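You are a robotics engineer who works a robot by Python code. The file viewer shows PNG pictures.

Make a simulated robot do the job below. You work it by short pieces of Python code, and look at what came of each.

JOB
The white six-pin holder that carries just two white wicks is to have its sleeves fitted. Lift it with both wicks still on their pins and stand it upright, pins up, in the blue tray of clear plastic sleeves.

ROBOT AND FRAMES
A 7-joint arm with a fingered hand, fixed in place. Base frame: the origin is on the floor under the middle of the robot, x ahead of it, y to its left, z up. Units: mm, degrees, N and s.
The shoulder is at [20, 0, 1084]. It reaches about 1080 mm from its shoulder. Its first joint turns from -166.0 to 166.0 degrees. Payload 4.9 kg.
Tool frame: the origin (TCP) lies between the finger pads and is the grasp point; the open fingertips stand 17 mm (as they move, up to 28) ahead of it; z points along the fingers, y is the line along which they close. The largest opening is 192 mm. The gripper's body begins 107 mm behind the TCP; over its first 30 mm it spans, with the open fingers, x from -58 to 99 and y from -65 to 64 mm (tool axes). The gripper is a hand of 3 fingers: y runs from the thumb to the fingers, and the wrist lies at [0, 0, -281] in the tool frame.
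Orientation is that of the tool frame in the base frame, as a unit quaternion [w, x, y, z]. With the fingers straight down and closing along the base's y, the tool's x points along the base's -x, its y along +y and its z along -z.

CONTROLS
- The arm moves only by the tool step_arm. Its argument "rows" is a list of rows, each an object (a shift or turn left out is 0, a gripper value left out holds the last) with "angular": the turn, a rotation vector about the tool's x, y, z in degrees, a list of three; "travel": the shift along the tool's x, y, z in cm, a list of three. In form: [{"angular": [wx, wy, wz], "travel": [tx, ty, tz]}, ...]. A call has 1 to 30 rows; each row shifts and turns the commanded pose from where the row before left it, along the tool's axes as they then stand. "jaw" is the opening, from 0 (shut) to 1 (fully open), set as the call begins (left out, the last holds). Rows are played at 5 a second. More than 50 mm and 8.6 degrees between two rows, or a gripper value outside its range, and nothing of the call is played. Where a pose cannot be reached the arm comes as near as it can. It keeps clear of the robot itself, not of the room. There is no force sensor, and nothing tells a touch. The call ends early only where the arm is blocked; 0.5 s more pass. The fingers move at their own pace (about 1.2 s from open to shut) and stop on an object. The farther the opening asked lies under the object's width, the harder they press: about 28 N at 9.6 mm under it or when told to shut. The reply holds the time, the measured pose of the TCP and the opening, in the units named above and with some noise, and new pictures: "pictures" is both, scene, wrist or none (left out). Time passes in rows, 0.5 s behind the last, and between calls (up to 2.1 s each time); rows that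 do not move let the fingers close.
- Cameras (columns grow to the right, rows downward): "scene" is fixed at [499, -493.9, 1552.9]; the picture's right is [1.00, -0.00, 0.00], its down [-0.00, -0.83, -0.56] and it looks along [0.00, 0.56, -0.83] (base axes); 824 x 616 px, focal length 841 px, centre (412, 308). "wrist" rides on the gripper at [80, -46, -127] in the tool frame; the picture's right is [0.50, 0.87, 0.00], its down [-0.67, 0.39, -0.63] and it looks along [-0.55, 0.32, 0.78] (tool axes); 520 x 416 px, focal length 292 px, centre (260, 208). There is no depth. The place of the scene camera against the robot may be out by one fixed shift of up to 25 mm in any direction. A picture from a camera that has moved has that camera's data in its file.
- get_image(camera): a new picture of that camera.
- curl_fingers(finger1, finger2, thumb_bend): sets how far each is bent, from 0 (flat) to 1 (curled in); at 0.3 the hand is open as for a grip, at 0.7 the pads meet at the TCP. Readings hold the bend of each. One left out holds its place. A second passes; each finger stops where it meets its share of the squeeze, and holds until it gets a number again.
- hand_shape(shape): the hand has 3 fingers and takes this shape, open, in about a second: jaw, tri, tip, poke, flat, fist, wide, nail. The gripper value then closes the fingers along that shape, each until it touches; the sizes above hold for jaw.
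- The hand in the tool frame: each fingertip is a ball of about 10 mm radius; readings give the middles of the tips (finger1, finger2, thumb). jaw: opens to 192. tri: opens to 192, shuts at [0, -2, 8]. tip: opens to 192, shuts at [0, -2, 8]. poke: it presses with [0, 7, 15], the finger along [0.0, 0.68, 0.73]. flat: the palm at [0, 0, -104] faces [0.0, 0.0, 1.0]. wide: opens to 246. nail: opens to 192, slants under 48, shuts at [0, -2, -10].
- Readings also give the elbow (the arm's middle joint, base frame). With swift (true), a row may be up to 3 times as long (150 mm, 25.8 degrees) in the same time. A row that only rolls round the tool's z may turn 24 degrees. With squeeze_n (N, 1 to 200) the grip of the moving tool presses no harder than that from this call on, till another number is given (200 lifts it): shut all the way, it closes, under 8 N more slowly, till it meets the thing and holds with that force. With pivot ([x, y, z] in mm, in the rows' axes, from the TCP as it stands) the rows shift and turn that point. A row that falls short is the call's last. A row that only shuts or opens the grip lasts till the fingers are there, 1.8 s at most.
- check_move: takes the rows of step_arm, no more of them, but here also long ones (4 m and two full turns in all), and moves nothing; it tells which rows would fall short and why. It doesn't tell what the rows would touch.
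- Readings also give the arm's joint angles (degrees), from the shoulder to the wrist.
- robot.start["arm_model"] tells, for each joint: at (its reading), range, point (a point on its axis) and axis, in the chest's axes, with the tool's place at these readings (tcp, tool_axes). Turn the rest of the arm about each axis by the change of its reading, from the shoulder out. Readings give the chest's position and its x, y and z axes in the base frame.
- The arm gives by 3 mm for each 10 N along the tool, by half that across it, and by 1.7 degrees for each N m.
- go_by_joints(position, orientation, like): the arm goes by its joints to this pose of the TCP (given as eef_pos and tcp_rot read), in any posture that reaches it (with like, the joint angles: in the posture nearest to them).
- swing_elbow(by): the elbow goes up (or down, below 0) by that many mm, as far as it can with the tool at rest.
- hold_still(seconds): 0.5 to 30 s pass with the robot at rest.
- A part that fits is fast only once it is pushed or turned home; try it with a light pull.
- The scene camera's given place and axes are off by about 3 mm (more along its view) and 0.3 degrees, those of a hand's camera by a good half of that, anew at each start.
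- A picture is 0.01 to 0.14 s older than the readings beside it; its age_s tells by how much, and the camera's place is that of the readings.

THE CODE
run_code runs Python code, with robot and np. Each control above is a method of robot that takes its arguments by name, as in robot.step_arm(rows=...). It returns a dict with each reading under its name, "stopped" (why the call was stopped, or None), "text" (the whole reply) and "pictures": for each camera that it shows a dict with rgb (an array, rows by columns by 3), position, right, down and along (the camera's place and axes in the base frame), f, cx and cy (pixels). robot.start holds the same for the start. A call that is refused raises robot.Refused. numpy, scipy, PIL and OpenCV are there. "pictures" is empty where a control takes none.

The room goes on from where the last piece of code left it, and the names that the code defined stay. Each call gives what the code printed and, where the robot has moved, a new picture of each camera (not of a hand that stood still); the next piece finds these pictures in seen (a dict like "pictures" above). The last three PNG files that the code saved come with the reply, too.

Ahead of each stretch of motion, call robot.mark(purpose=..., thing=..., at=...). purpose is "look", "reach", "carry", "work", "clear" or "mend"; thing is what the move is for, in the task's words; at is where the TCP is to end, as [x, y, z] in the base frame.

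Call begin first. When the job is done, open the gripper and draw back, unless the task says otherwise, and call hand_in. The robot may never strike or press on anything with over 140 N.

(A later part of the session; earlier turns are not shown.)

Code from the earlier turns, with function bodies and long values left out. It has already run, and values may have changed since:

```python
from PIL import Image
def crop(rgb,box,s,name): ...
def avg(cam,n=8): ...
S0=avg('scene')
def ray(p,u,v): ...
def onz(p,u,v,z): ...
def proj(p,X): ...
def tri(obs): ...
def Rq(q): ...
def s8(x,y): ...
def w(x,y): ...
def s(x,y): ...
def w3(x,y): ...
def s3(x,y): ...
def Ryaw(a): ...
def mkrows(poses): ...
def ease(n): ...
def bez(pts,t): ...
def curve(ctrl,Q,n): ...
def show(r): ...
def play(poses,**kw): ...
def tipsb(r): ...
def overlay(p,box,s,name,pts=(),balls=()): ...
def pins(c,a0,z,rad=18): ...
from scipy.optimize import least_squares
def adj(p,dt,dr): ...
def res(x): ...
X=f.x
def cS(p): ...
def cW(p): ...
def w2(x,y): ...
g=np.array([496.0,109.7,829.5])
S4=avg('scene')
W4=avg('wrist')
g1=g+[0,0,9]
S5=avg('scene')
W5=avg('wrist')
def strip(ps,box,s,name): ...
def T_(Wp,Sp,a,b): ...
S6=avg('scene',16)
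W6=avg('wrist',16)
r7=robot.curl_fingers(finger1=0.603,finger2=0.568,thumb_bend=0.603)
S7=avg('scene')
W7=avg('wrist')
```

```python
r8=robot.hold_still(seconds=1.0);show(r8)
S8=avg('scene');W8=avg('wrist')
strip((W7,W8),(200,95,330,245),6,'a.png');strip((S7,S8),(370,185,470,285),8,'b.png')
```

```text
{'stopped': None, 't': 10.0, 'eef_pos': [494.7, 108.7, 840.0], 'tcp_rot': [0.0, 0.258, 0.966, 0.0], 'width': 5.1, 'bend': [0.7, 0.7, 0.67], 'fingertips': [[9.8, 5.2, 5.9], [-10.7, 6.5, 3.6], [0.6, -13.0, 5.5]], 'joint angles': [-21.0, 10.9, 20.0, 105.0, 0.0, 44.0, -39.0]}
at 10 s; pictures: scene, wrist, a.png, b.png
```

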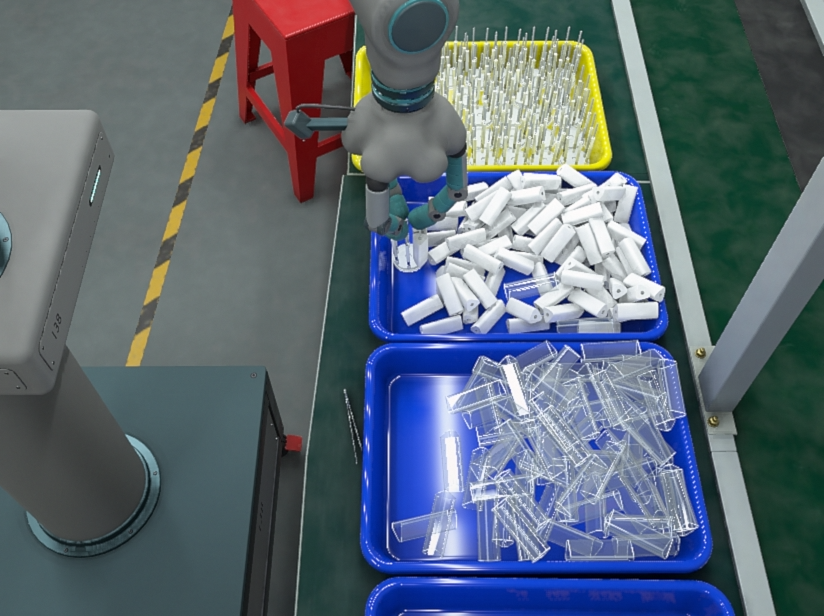

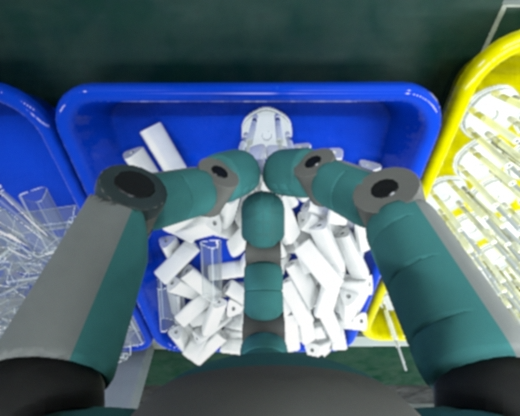

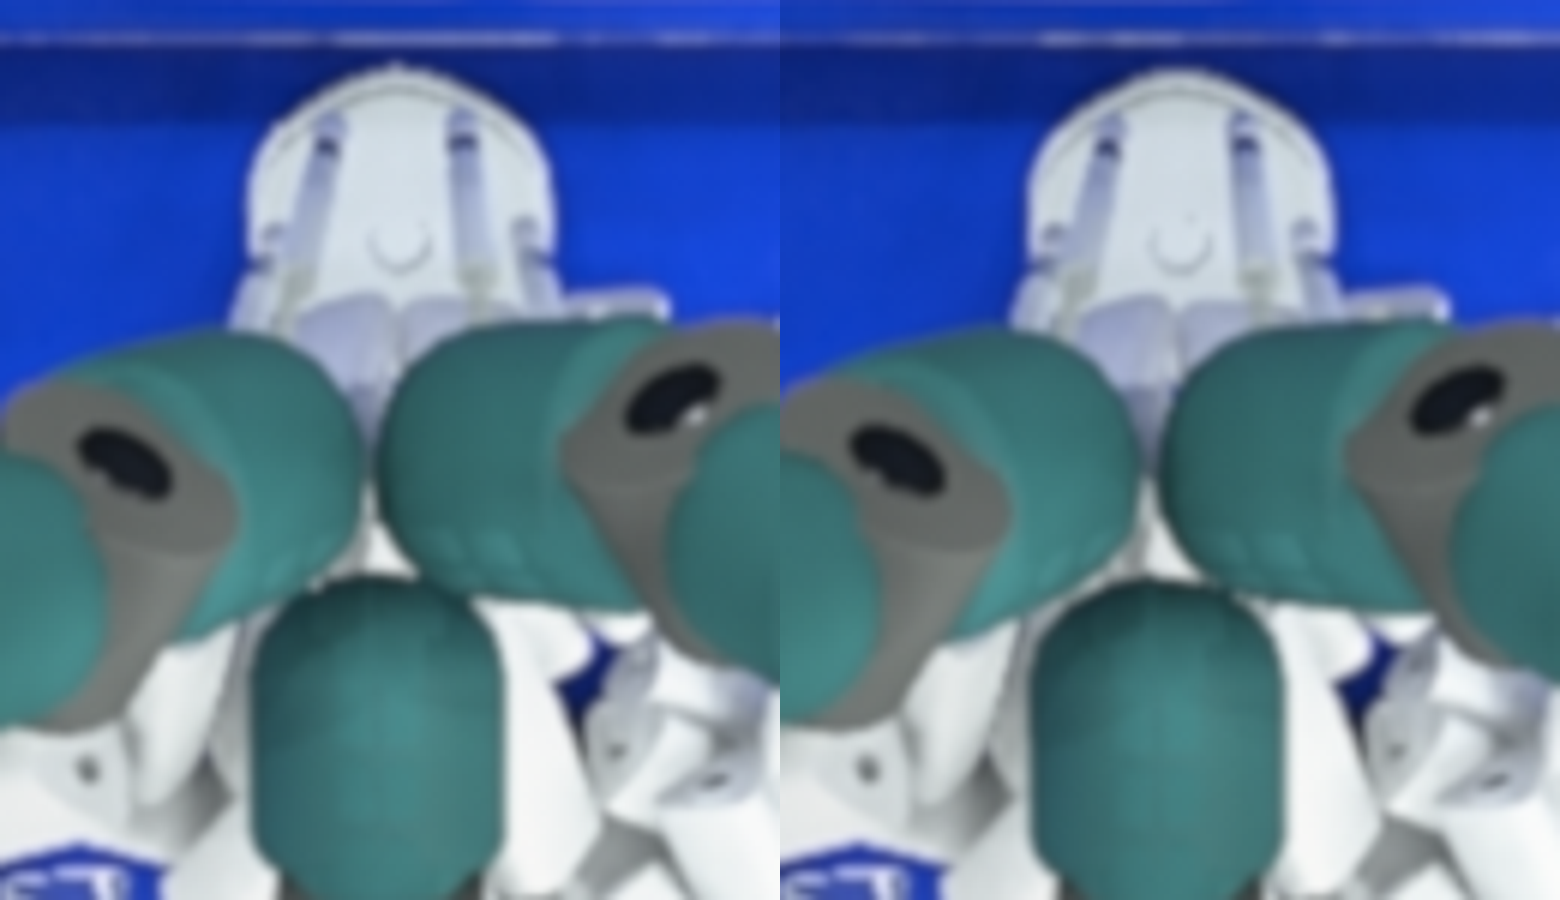

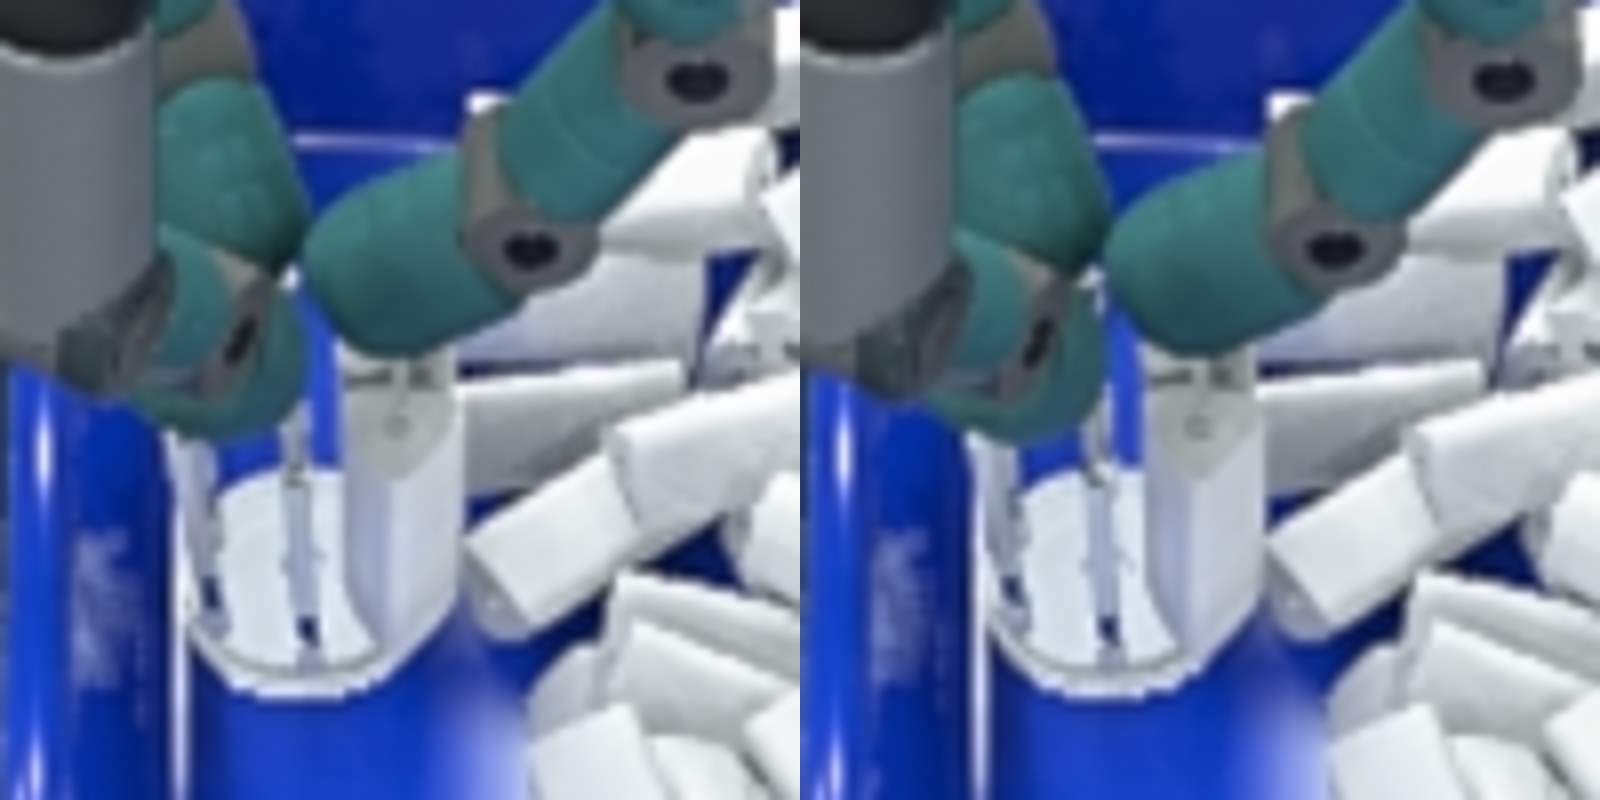

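```python
robot.mark(purpose='mend',thing='white six-pin holder with two wicks',at=g1.tolist())
r9=robot.curl_fingers(finger1=0.715,finger2=0.72,thumb_bend=0.715);show(r9)
S9=avg('scene');W9=avg('wrist')
strip((W8,W9),(200,95,330,245),6,'a.png');strip((S8,S9),(370,185,470,285),8,'b.png')
```

```text
{'stopped': None, 't': 10.9, 'eef_pos': [494.7, 108.7, 840.0], 'tcp_rot': [0.0, 0.258, 0.966, 0.0], 'width': 3.2, 'bend': [0.7, 0.71, 0.68], 'fingertips': [[8.5, 4.8, 7.0], [-8.7, 4.9, 4.5], [0.0, -11.2, 6.3]], 'joint angles': [-21.0, 10.9, 20.0, 105.0, 0.0, 44.0, -39.0]}
at 11 s; pictures: scene, wrist, a.png, b.png
```

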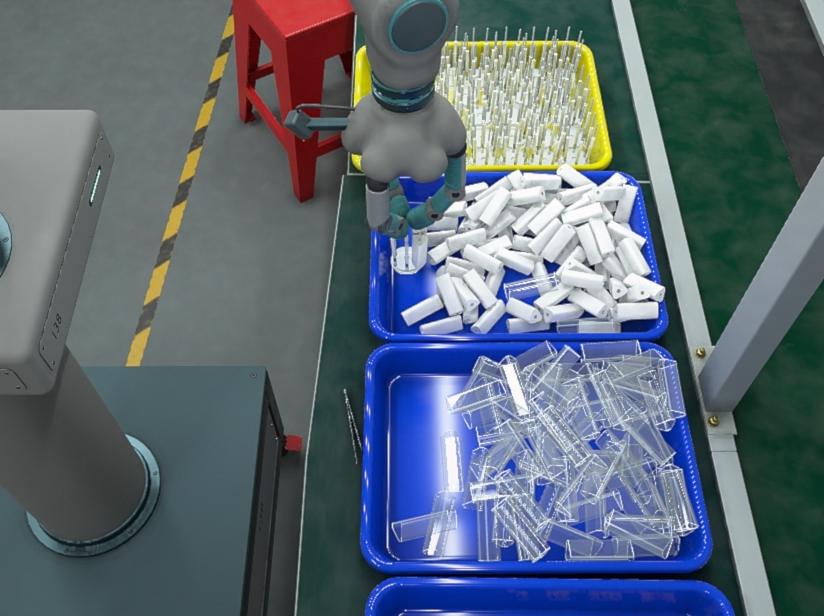

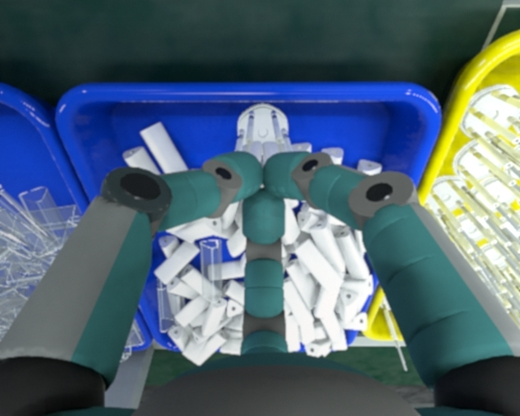

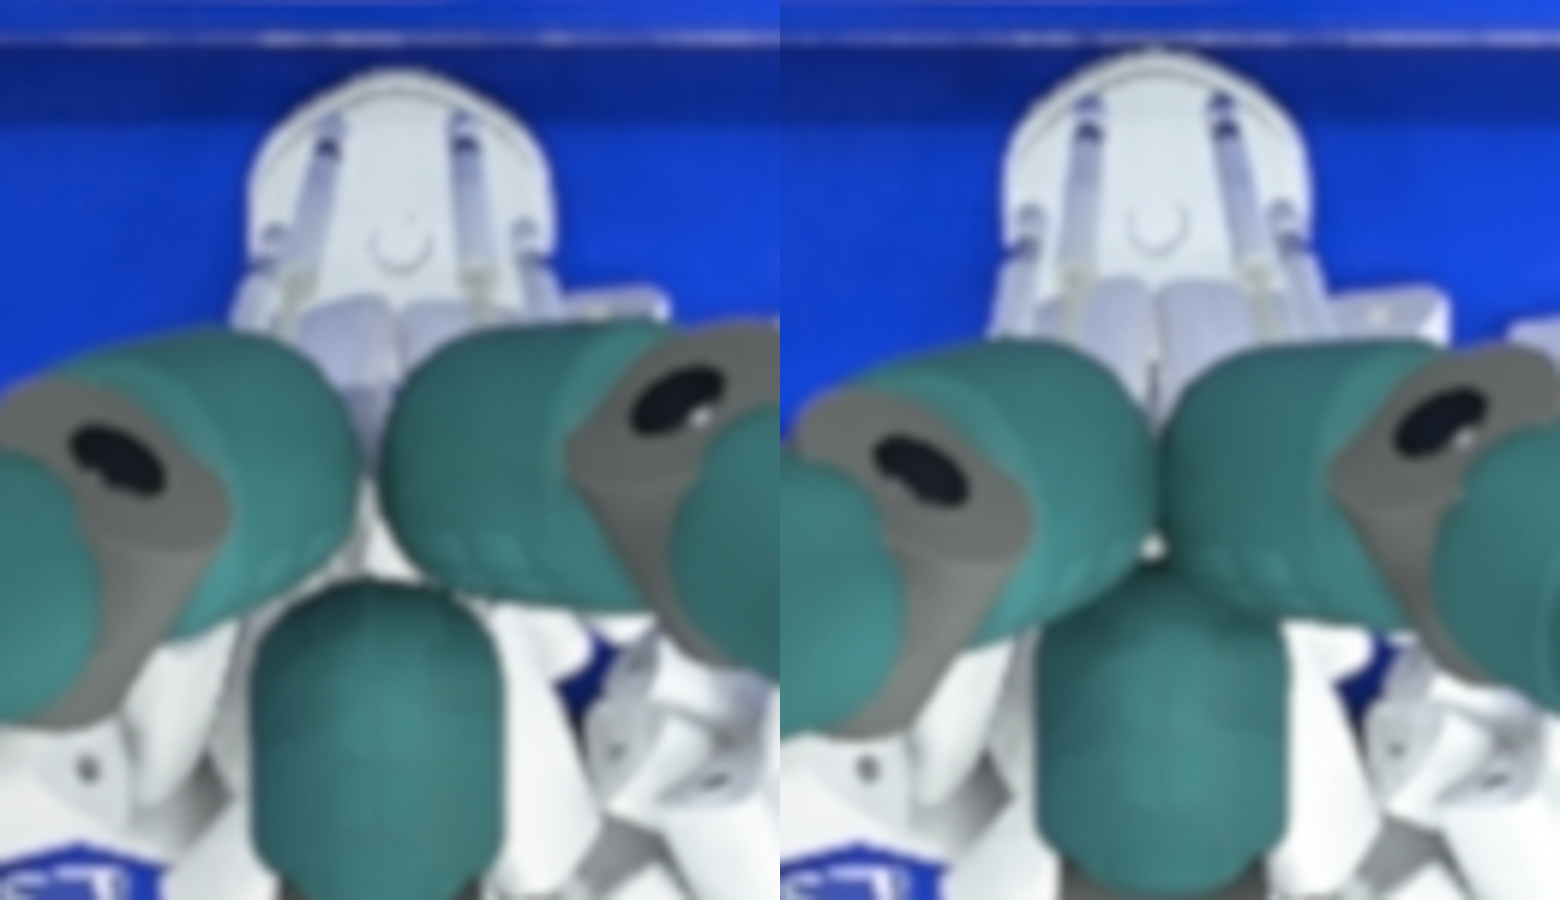

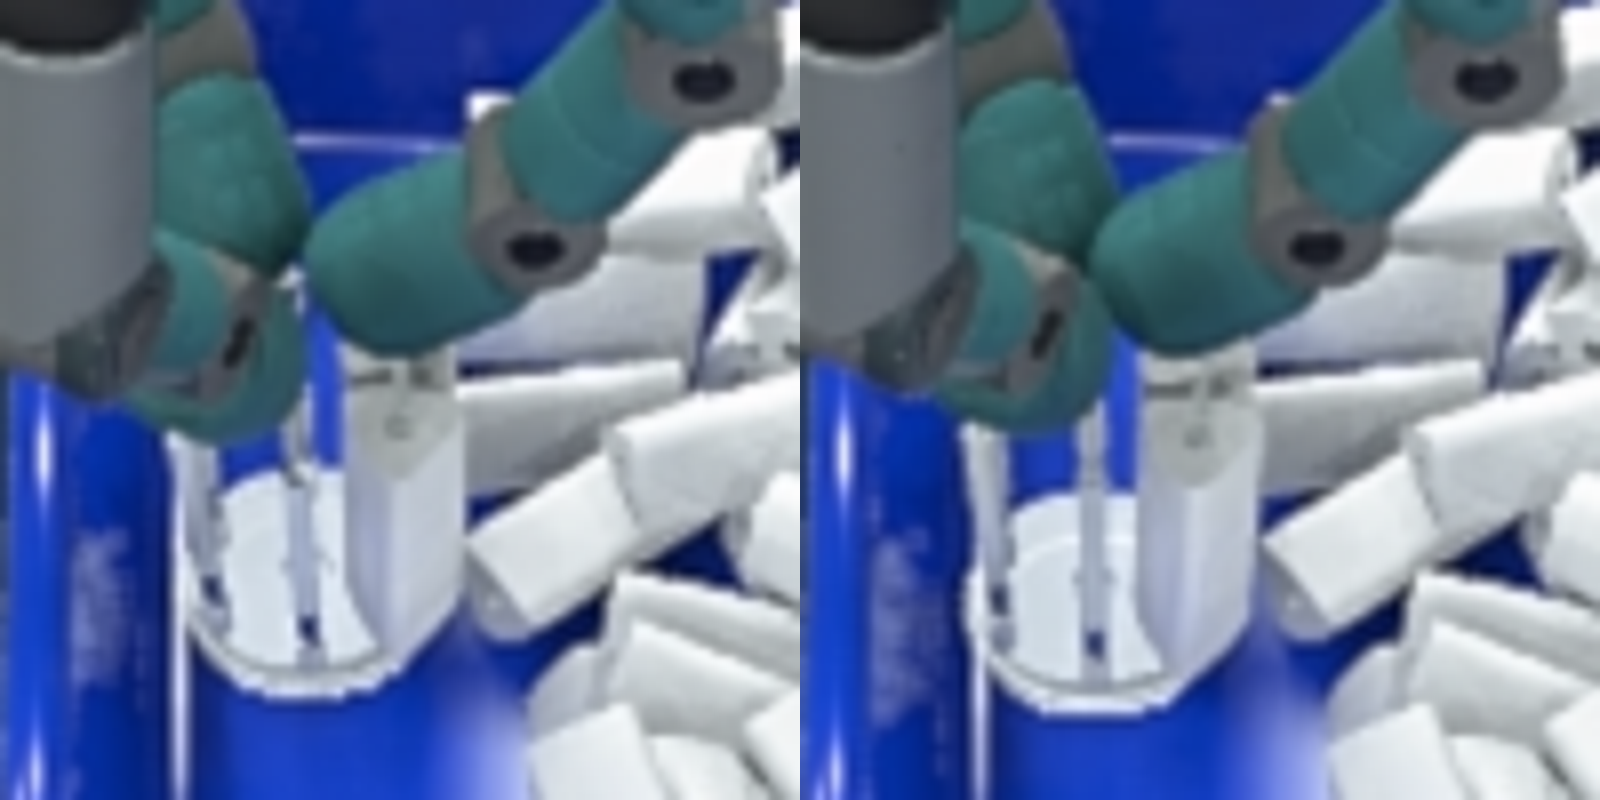

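```python
g2=np.array([496.0,109.7,857.])
robot.mark(purpose='mend',thing='white six-pin holder with two wicks',at=g2.tolist())
r10=play(curve([g2],Ryaw(-30),5))
S10=avg('scene');W10=avg('wrist')
strip((W9,W10),(200,85,330,235),6,'a.png');strip((S9,S10),(370,185,470,285),8,'b.png')
```

```text
{'stopped': None, 't': 12.4, 'eef_pos': [493.4, 109.1, 858.4], 'tcp_rot': [0.0, 0.258, 0.966, 0.0], 'width': 3.8, 'bend': [0.7, 0.71, 0.69], 'fingertips': [[9.0, 5.0, 7.1], [-8.4, 4.4, 6.4], [-0.3, -12.3, 7.3]], 'joint angles': [-21.0, 9.4, 19.1, 105.2, 0.0, 46.2, -39.0]}
at 12 s; pictures: scene, wrist, a.png, b.png
```

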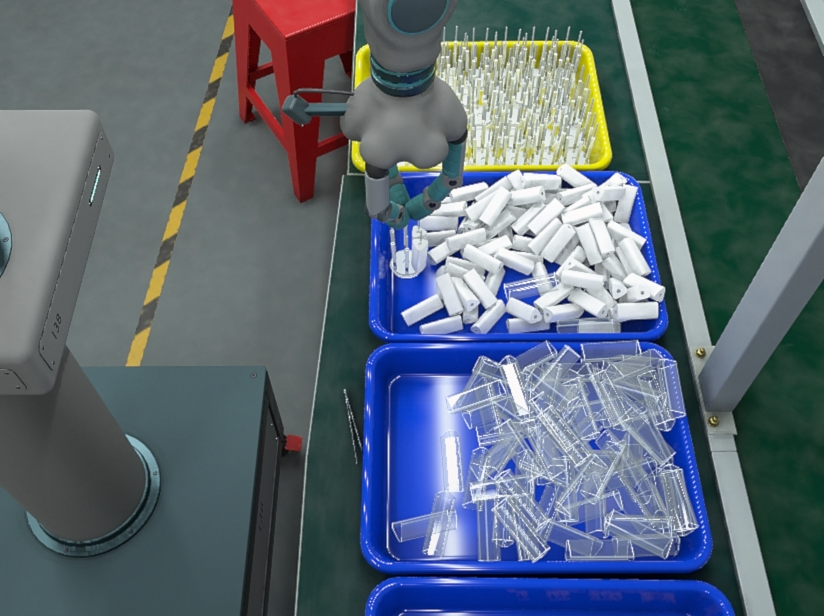

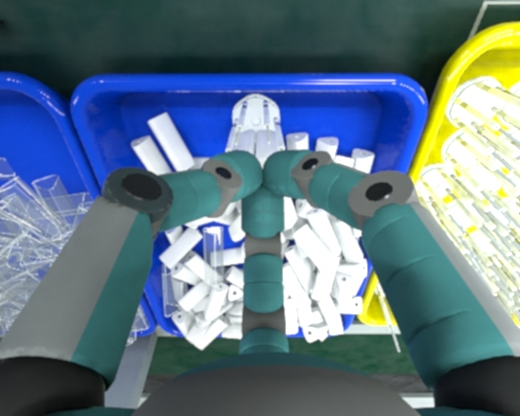

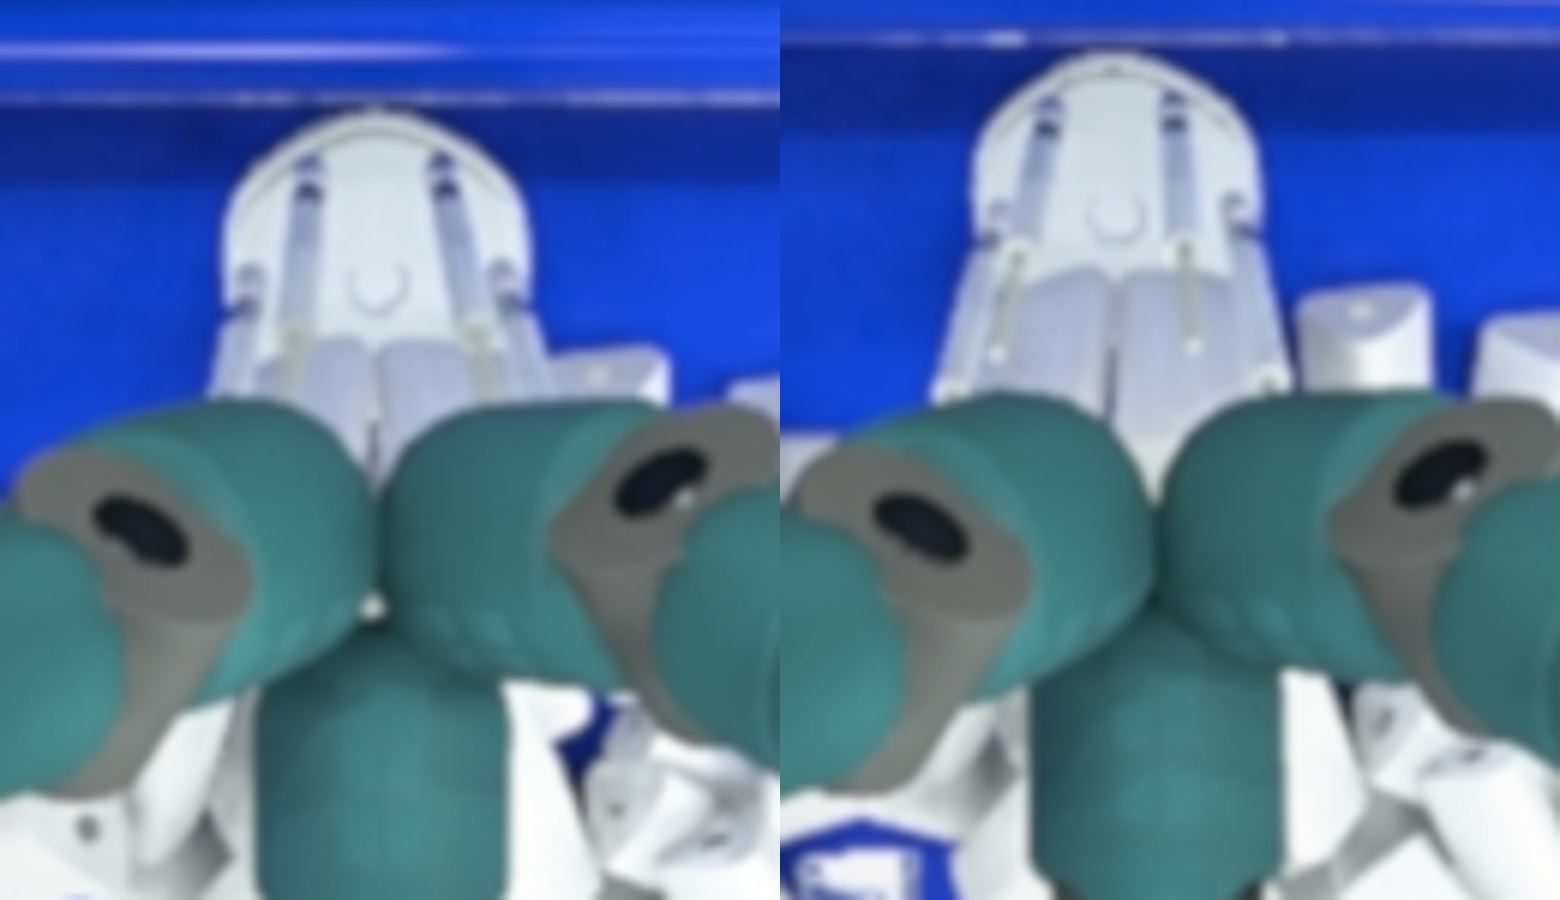

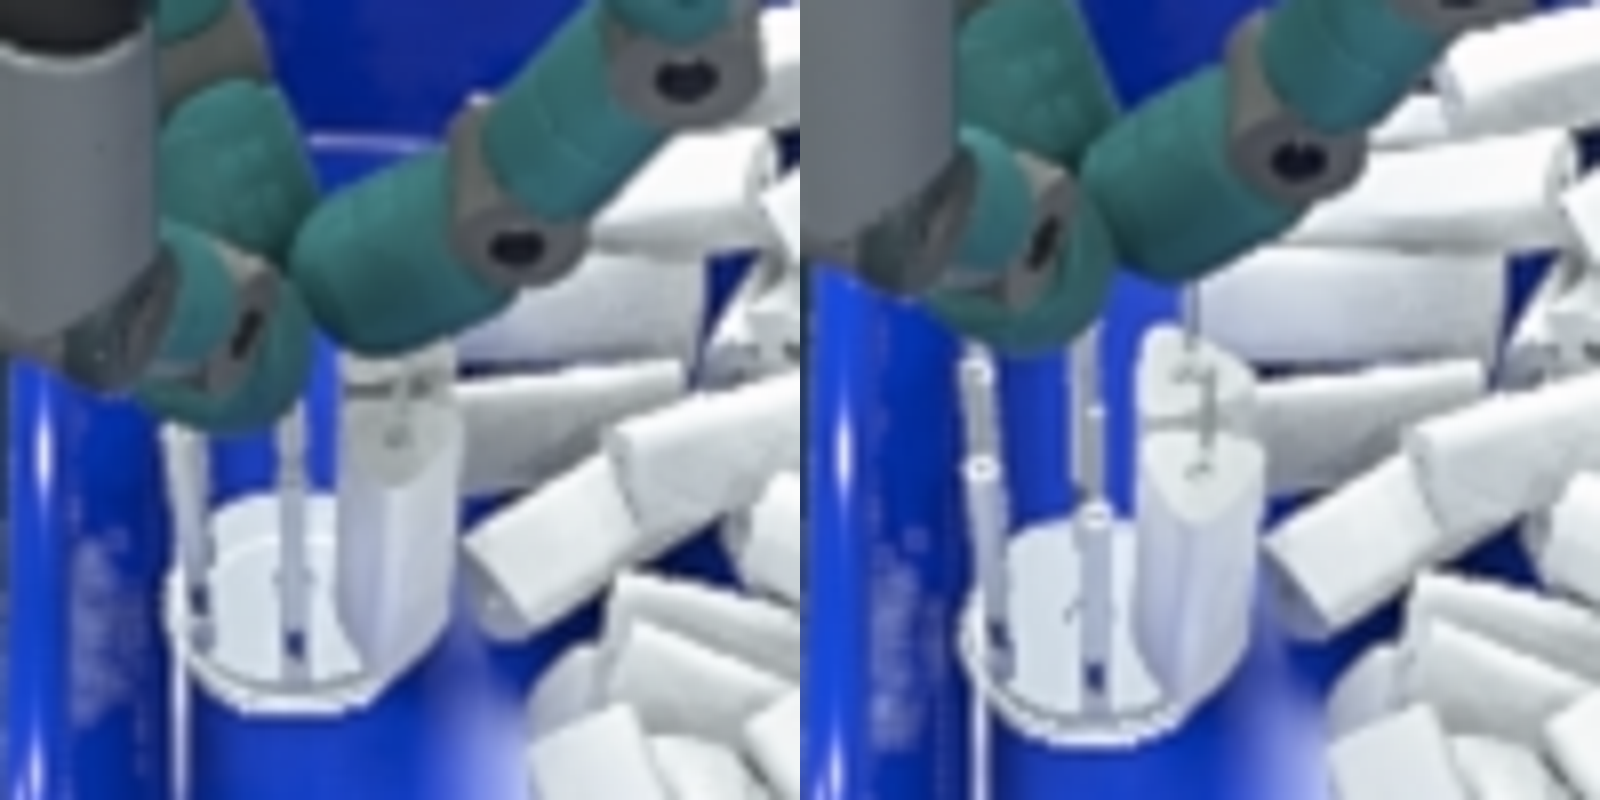

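```python
def fitH(obs,x0,free_z=False):
    def rs(x):
        zs,zt=(x[3],x[3]+X[4]-X[3]) if free_z else (X[3],X[4])
        P={'s':pins(x[:2],x[2],zs,X[5]),'t':pins(x[:2],x[2],zt,X[5])};o=[]
        for cam,ob,org,sc in obs:
            for (k,i),u in ob.items(): o+=list(proj(cam,P[k][i])-(np.array(u)/sc+org))
        return np.array(o)
    f=least_squares(rs,x0);return f.x.round(2),round(float(np.sqrt(np.mean(f.fun**2))),2)
oS=(cS(S10),{('s',3):(180,467),('s',2):(178,372),('s',4):(295,515),('s',5):(400,470),('s',0):(390,372),('t',4):(293,412),('t',5):(408,370)},(370,185),8)
oW=(cW(W10),{('s',3):(238,258),('s',2):(406,250),('t',3):(217,353),('t',2):(411,344),('s',1):(490,384)},(200,85),6)
print(fitH([oS],[496,105,30]),fitH([oW],[496,105,30]),fitH([oS,oW],[496,105,30,809],True))
print(W10['position']-Ryaw(-30)@np.array([80,-46,-127]))
robot.mark(purpose='mend',thing='white six-pin holder with two wicks',at=g2.tolist())
r11=robot.curl_fingers(finger1=0.605,finger2=0.605,thumb_bend=0.605);show(r11)
S11=avg('scene');W11=avg('wrist')
crop(W11['rgb'],(180,85,350,255),6,'a.png');crop(S11['rgb'],(370,185,470,285),9,'b.png')
```

```text
(array([496.56, 104.71,  30.75]), 0.67) (array([496.01, 104.91,  31.52]), 0.82) (array([496.36, 104.97,  31.56, 808.51]), 0.74)
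[495.5820323  108.63716857 859.        ]
{'stopped': None, 't': 13.7, 'eef_pos': [493.4, 109.1, 858.4], 'tcp_rot': [0.0, 0.258, 0.966, 0.0], 'width': 18.8, 'bend': [0.67, 0.68, 0.64], 'fingertips': [[14.1, 7.4, 7.2], [-12.6, 7.6, 5.8], [0.0, -21.7, 7.1]], 'joint angles': [-21.0, 9.4, 19.1, 105.2, 0.0, 46.2, -39.0]}
at 14 s; pictures: scene, wrist, a.png, b.png
```

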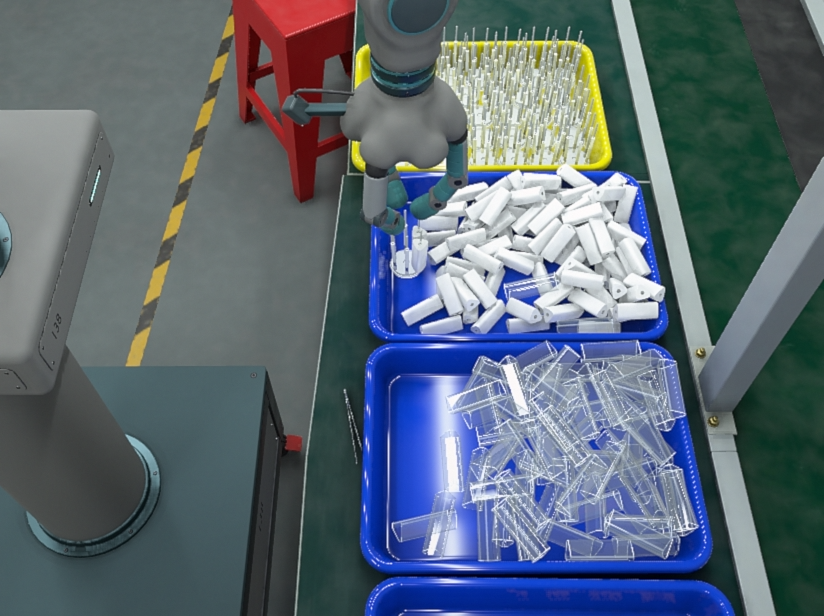

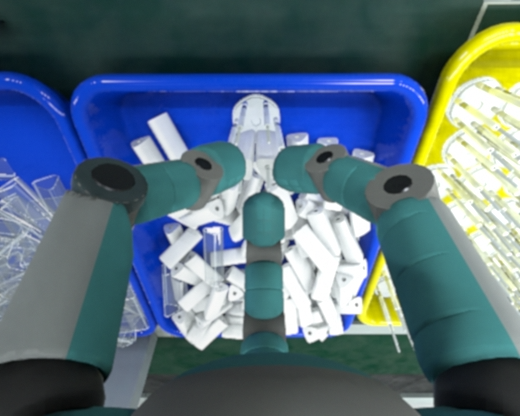

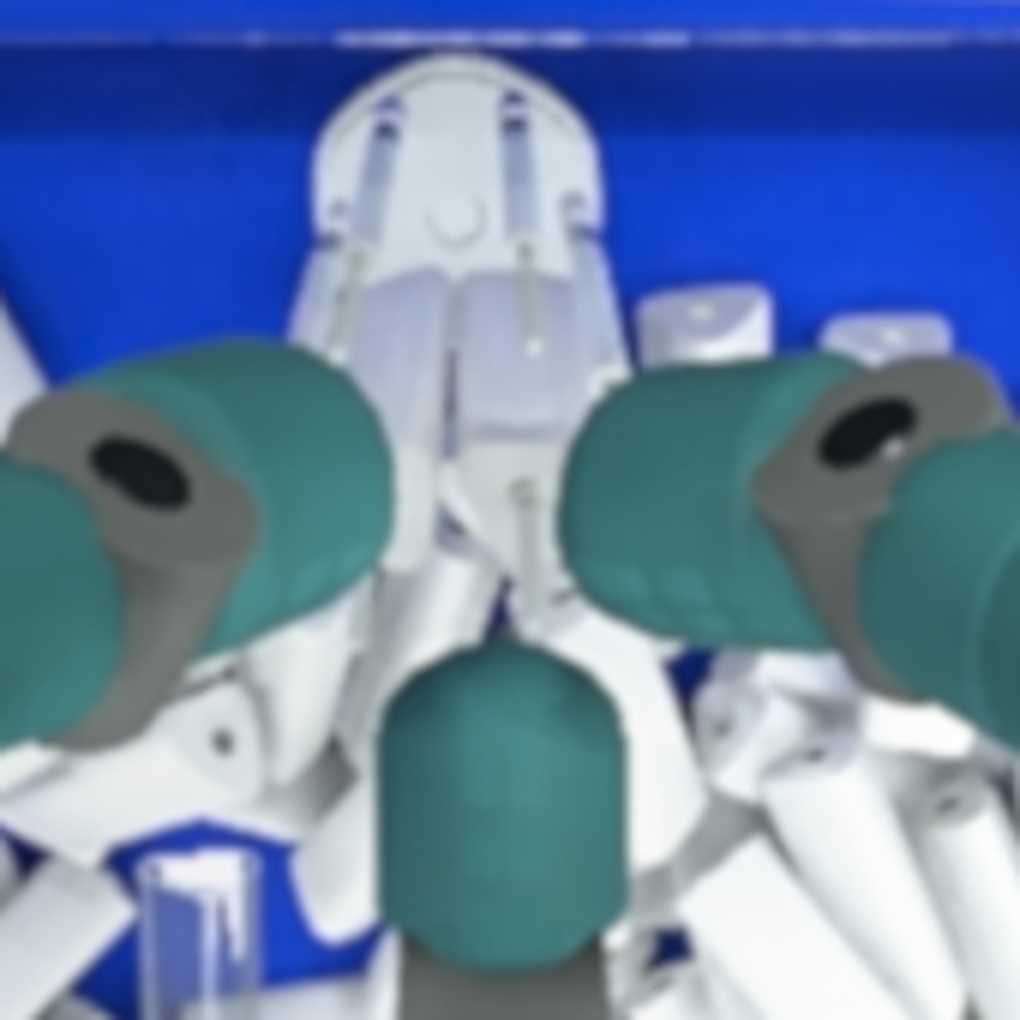

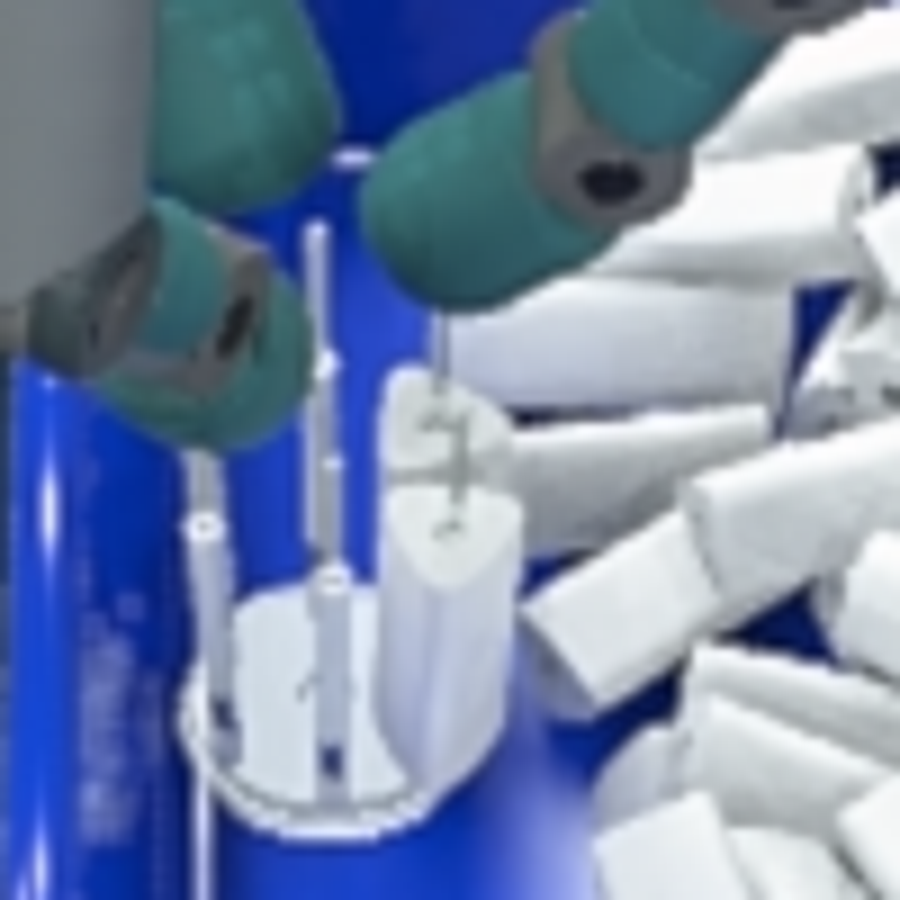

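```python
r12=robot.hold_still(seconds=0.6);show(r12);print(r11['text'])
```

```text
{'stopped': None, 't': 14.3, 'eef_pos': [493.4, 109.1, 858.4], 'tcp_rot': [0.0, 0.258, 0.966, 0.0], 'width': 26.1, 'bend': [0.66, 0.67, 0.62], 'fingertips': [[17.4, 10.4, 7.6], [-15.1, 9.2, 6.0], [-0.2, -27.8, 7.1]], 'joint angles': [-21.0, 9.4, 19.1, 105.2, 0.0, 46.2, -39.0]}
t: 13.7
eef_pos: [493.4, 109.1, 858.4]
tcp_rot: [0.0, 0.258, 0.966, 0.0]
width: 18.8
shape: fingers
bend: [0.67, 0.68, 0.64]
fingertips: [[14.1, 7.4, 7.2], [-12.6, 7.6, 5.8], [0.0, -21.7, 7.1]]
joint angles: [-21.0, 9.4, 19.1, 105.2, 0.0, 46.2, -39.0]
elbow: [159.6, 53.3, 1402.6]
chest position: [0.5, -0.1, 1084.0]
chest axes: [[1.0, 0.0, -0.0001], [0.0, 1.0, -0.0001], [0.0001, 0.0001, 1.0]]
at 14 s; pictures: scene, wrist
```

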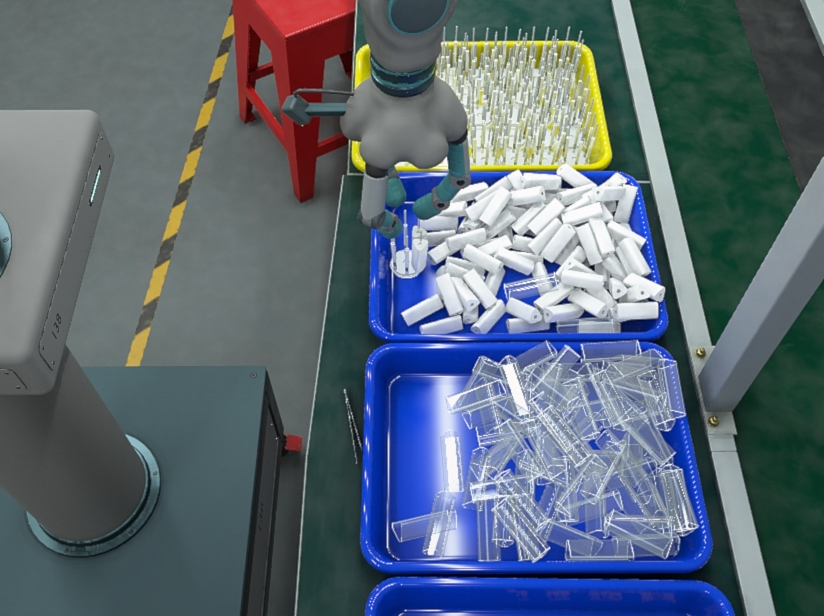

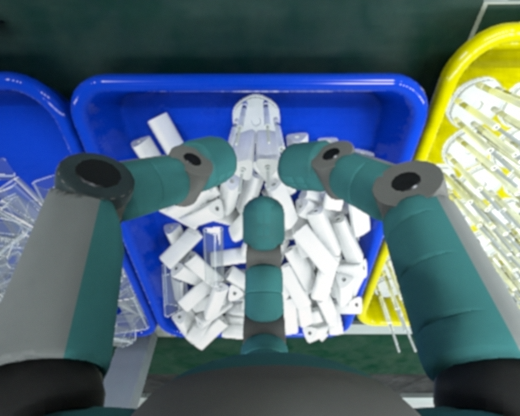

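```python
YAW=-58.7
g=np.array([495.8,103.0,829.0])
n=11;poses=[]
for i in range(1,n+1):
    a=(1-np.cos(np.pi*min(1,i/7)))/2; b=(1-np.cos(np.pi*np.clip((i-4)/7,0,1)))/2
    p=np.r_[g2[:2]+(g[:2]-g2[:2])*a, g2[2]+(g[2]-g2[2])*b]
    poses.append((p,Ryaw(-30+(YAW+30)*a)))
print(robot.check_move(rows=mkrows(poses))['text'])
robot.mark(purpose='mend',thing='white six-pin holder with two wicks',at=g.tolist())
r13=play(poses,jaw=0.28,squeeze_n=20)
S13=avg('scene');W13=avg('wrist')
PP=pins((496.4,104.9),31.3,X[3],X[5])+pins((496.4,104.9),31.3,X[4],X[5])
T13=tipsb(r13);print(T13.round(1),W13['position']-Ryaw(YAW)@np.array([80,-46,-127]))
overlay(cW(W13),(180,100,350,270),6,'a.png',PP,[(t,10) for t in T13])
overlay(cS(S13),(350,170,470,290),8,'b.png',PP,[(t,10) for t in T13])
```

```text
every row is in reach
fingertips at the last pose, as now bent (base frame): [[495.0, 123.0, 823.0], [511.0, 94.0, 824.0], [471.0, 89.0, 823.0]]
{'stopped': None, 't': 16.8, 'eef_pos': [495.5, 104.0, 829.8], 'tcp_rot': [0.0, 0.49, 0.872, -0.001], 'width': 52.7, 'bend': [0.59, 0.59, 0.59], 'fingertips': [[30.7, 18.8, 8.5], [-32.0, 18.2, 7.7], [-0.7, -36.8, 8.1]], 'joint angles': [-20.4, 11.4, 20.9, 104.8, 0.0, 43.0, -10.9]}
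[[495.6 140.  821.2]
 [527.7  86.1 822.1]
 [464.4  84.3 821.8]] [495.16663514 104.44117274 831.        ]
at 17 s; pictures: scene, wrist, a.png, b.png
```

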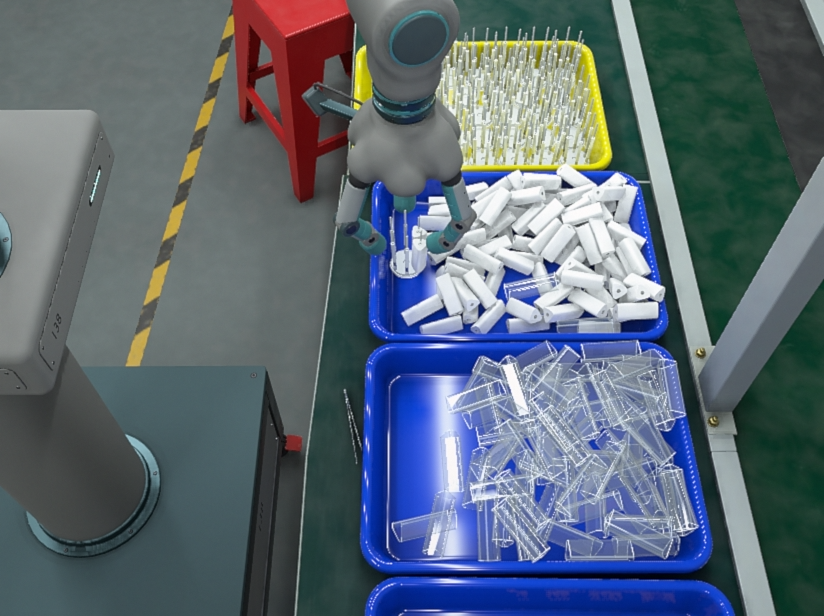

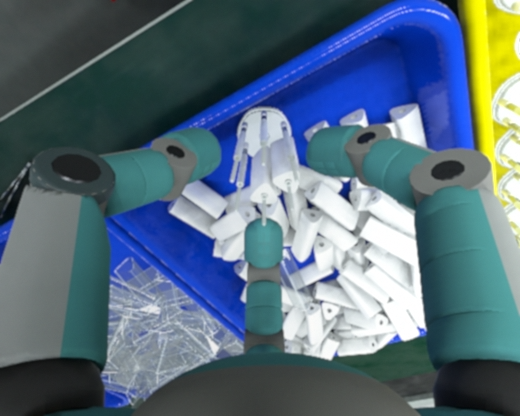

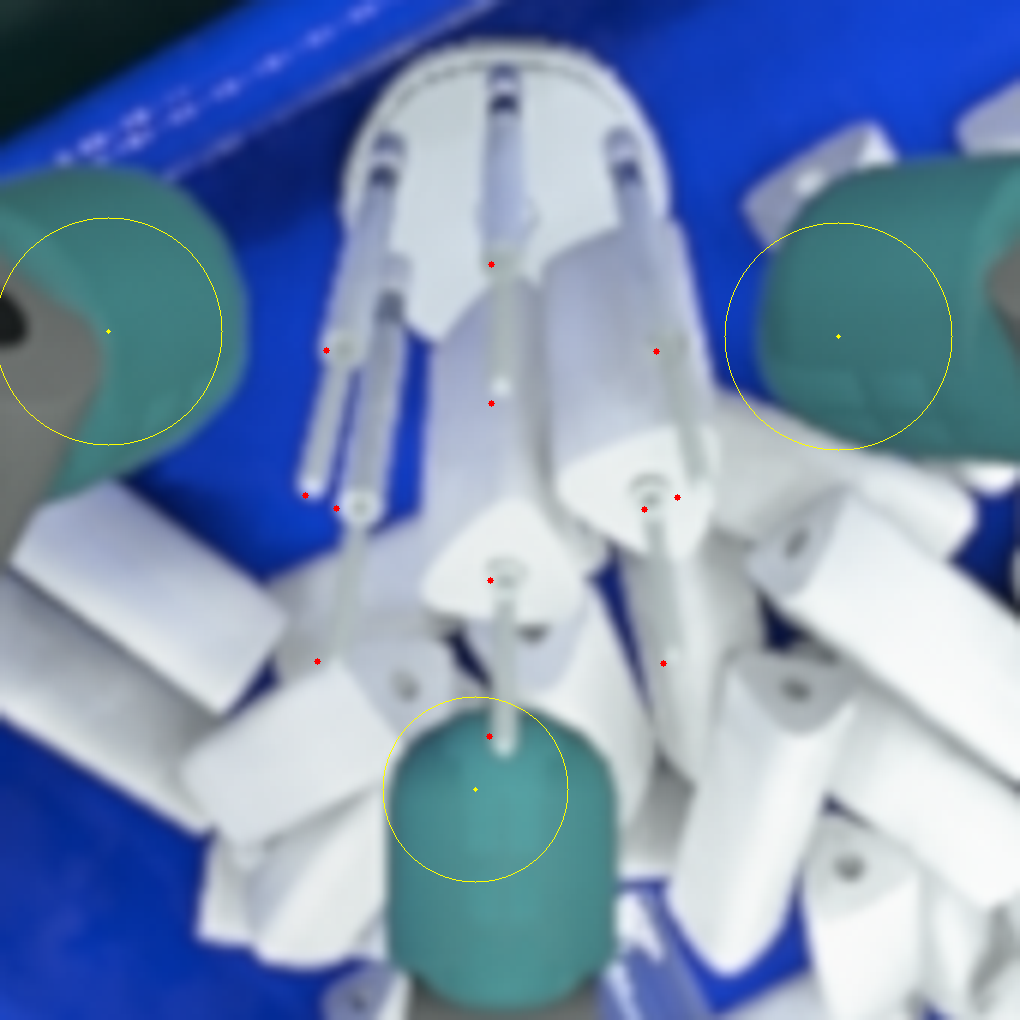

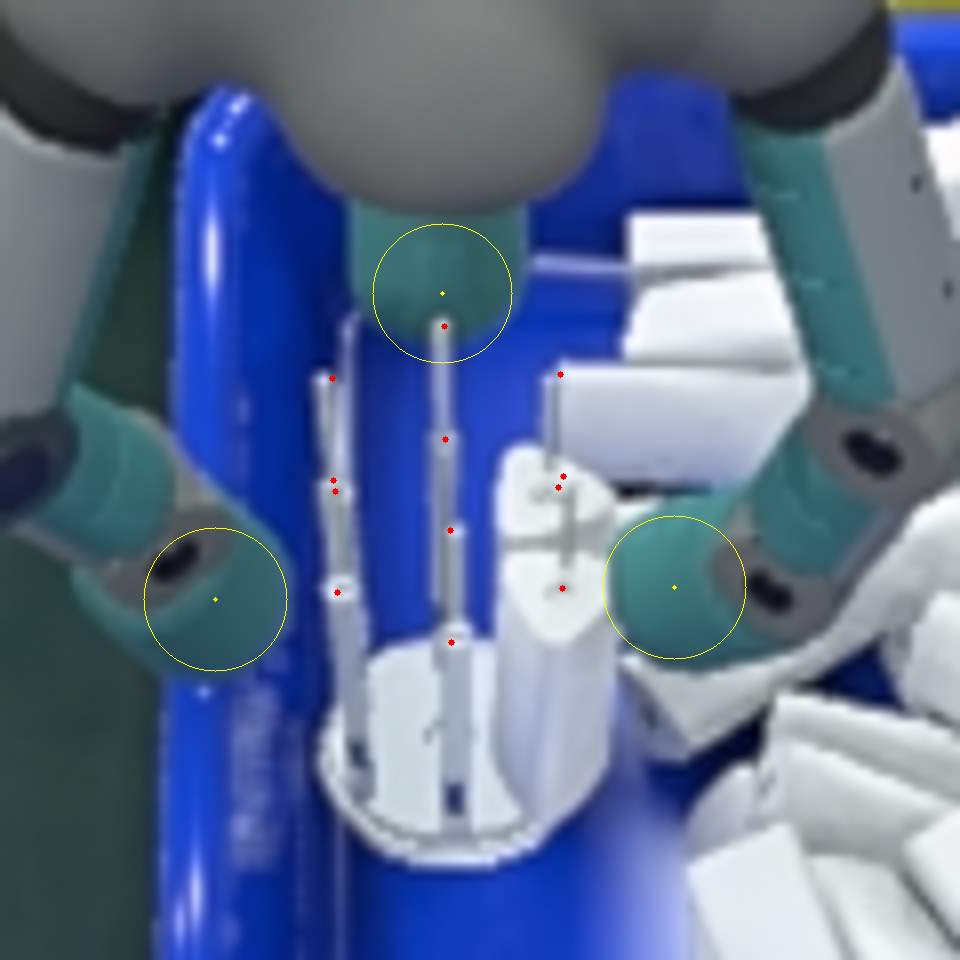

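```python
robot.mark(purpose='reach',thing='white six-pin holder with two wicks',at=g.tolist())
r14=play([(g,Ryaw(YAW))]*4,jaw=0.165,squeeze_n=5)
S14=avg('scene');W14=avg('wrist')
strip((W13,W14),(200,100,330,250),6,'a.png');strip((S13,S14),(365,185,465,285),8,'b.png')
```

```text
{'stopped': None, 't': 18.4, 'eef_pos': [495.5, 103.9, 829.9], 'tcp_rot': [0.0, 0.49, 0.872, -0.001], 'width': 37.5, 'bend': [0.63, 0.63, 0.62], 'fingertips': [[23.7, 14.8, 7.7], [-23.6, 12.7, 7.8], [0.5, -28.6, 6.9]], 'joint angles': [-20.4, 11.4, 20.9, 104.8, 0.0, 43.0, -10.9]}
at 18 s; pictures: scene, wrist, a.png, b.png
```

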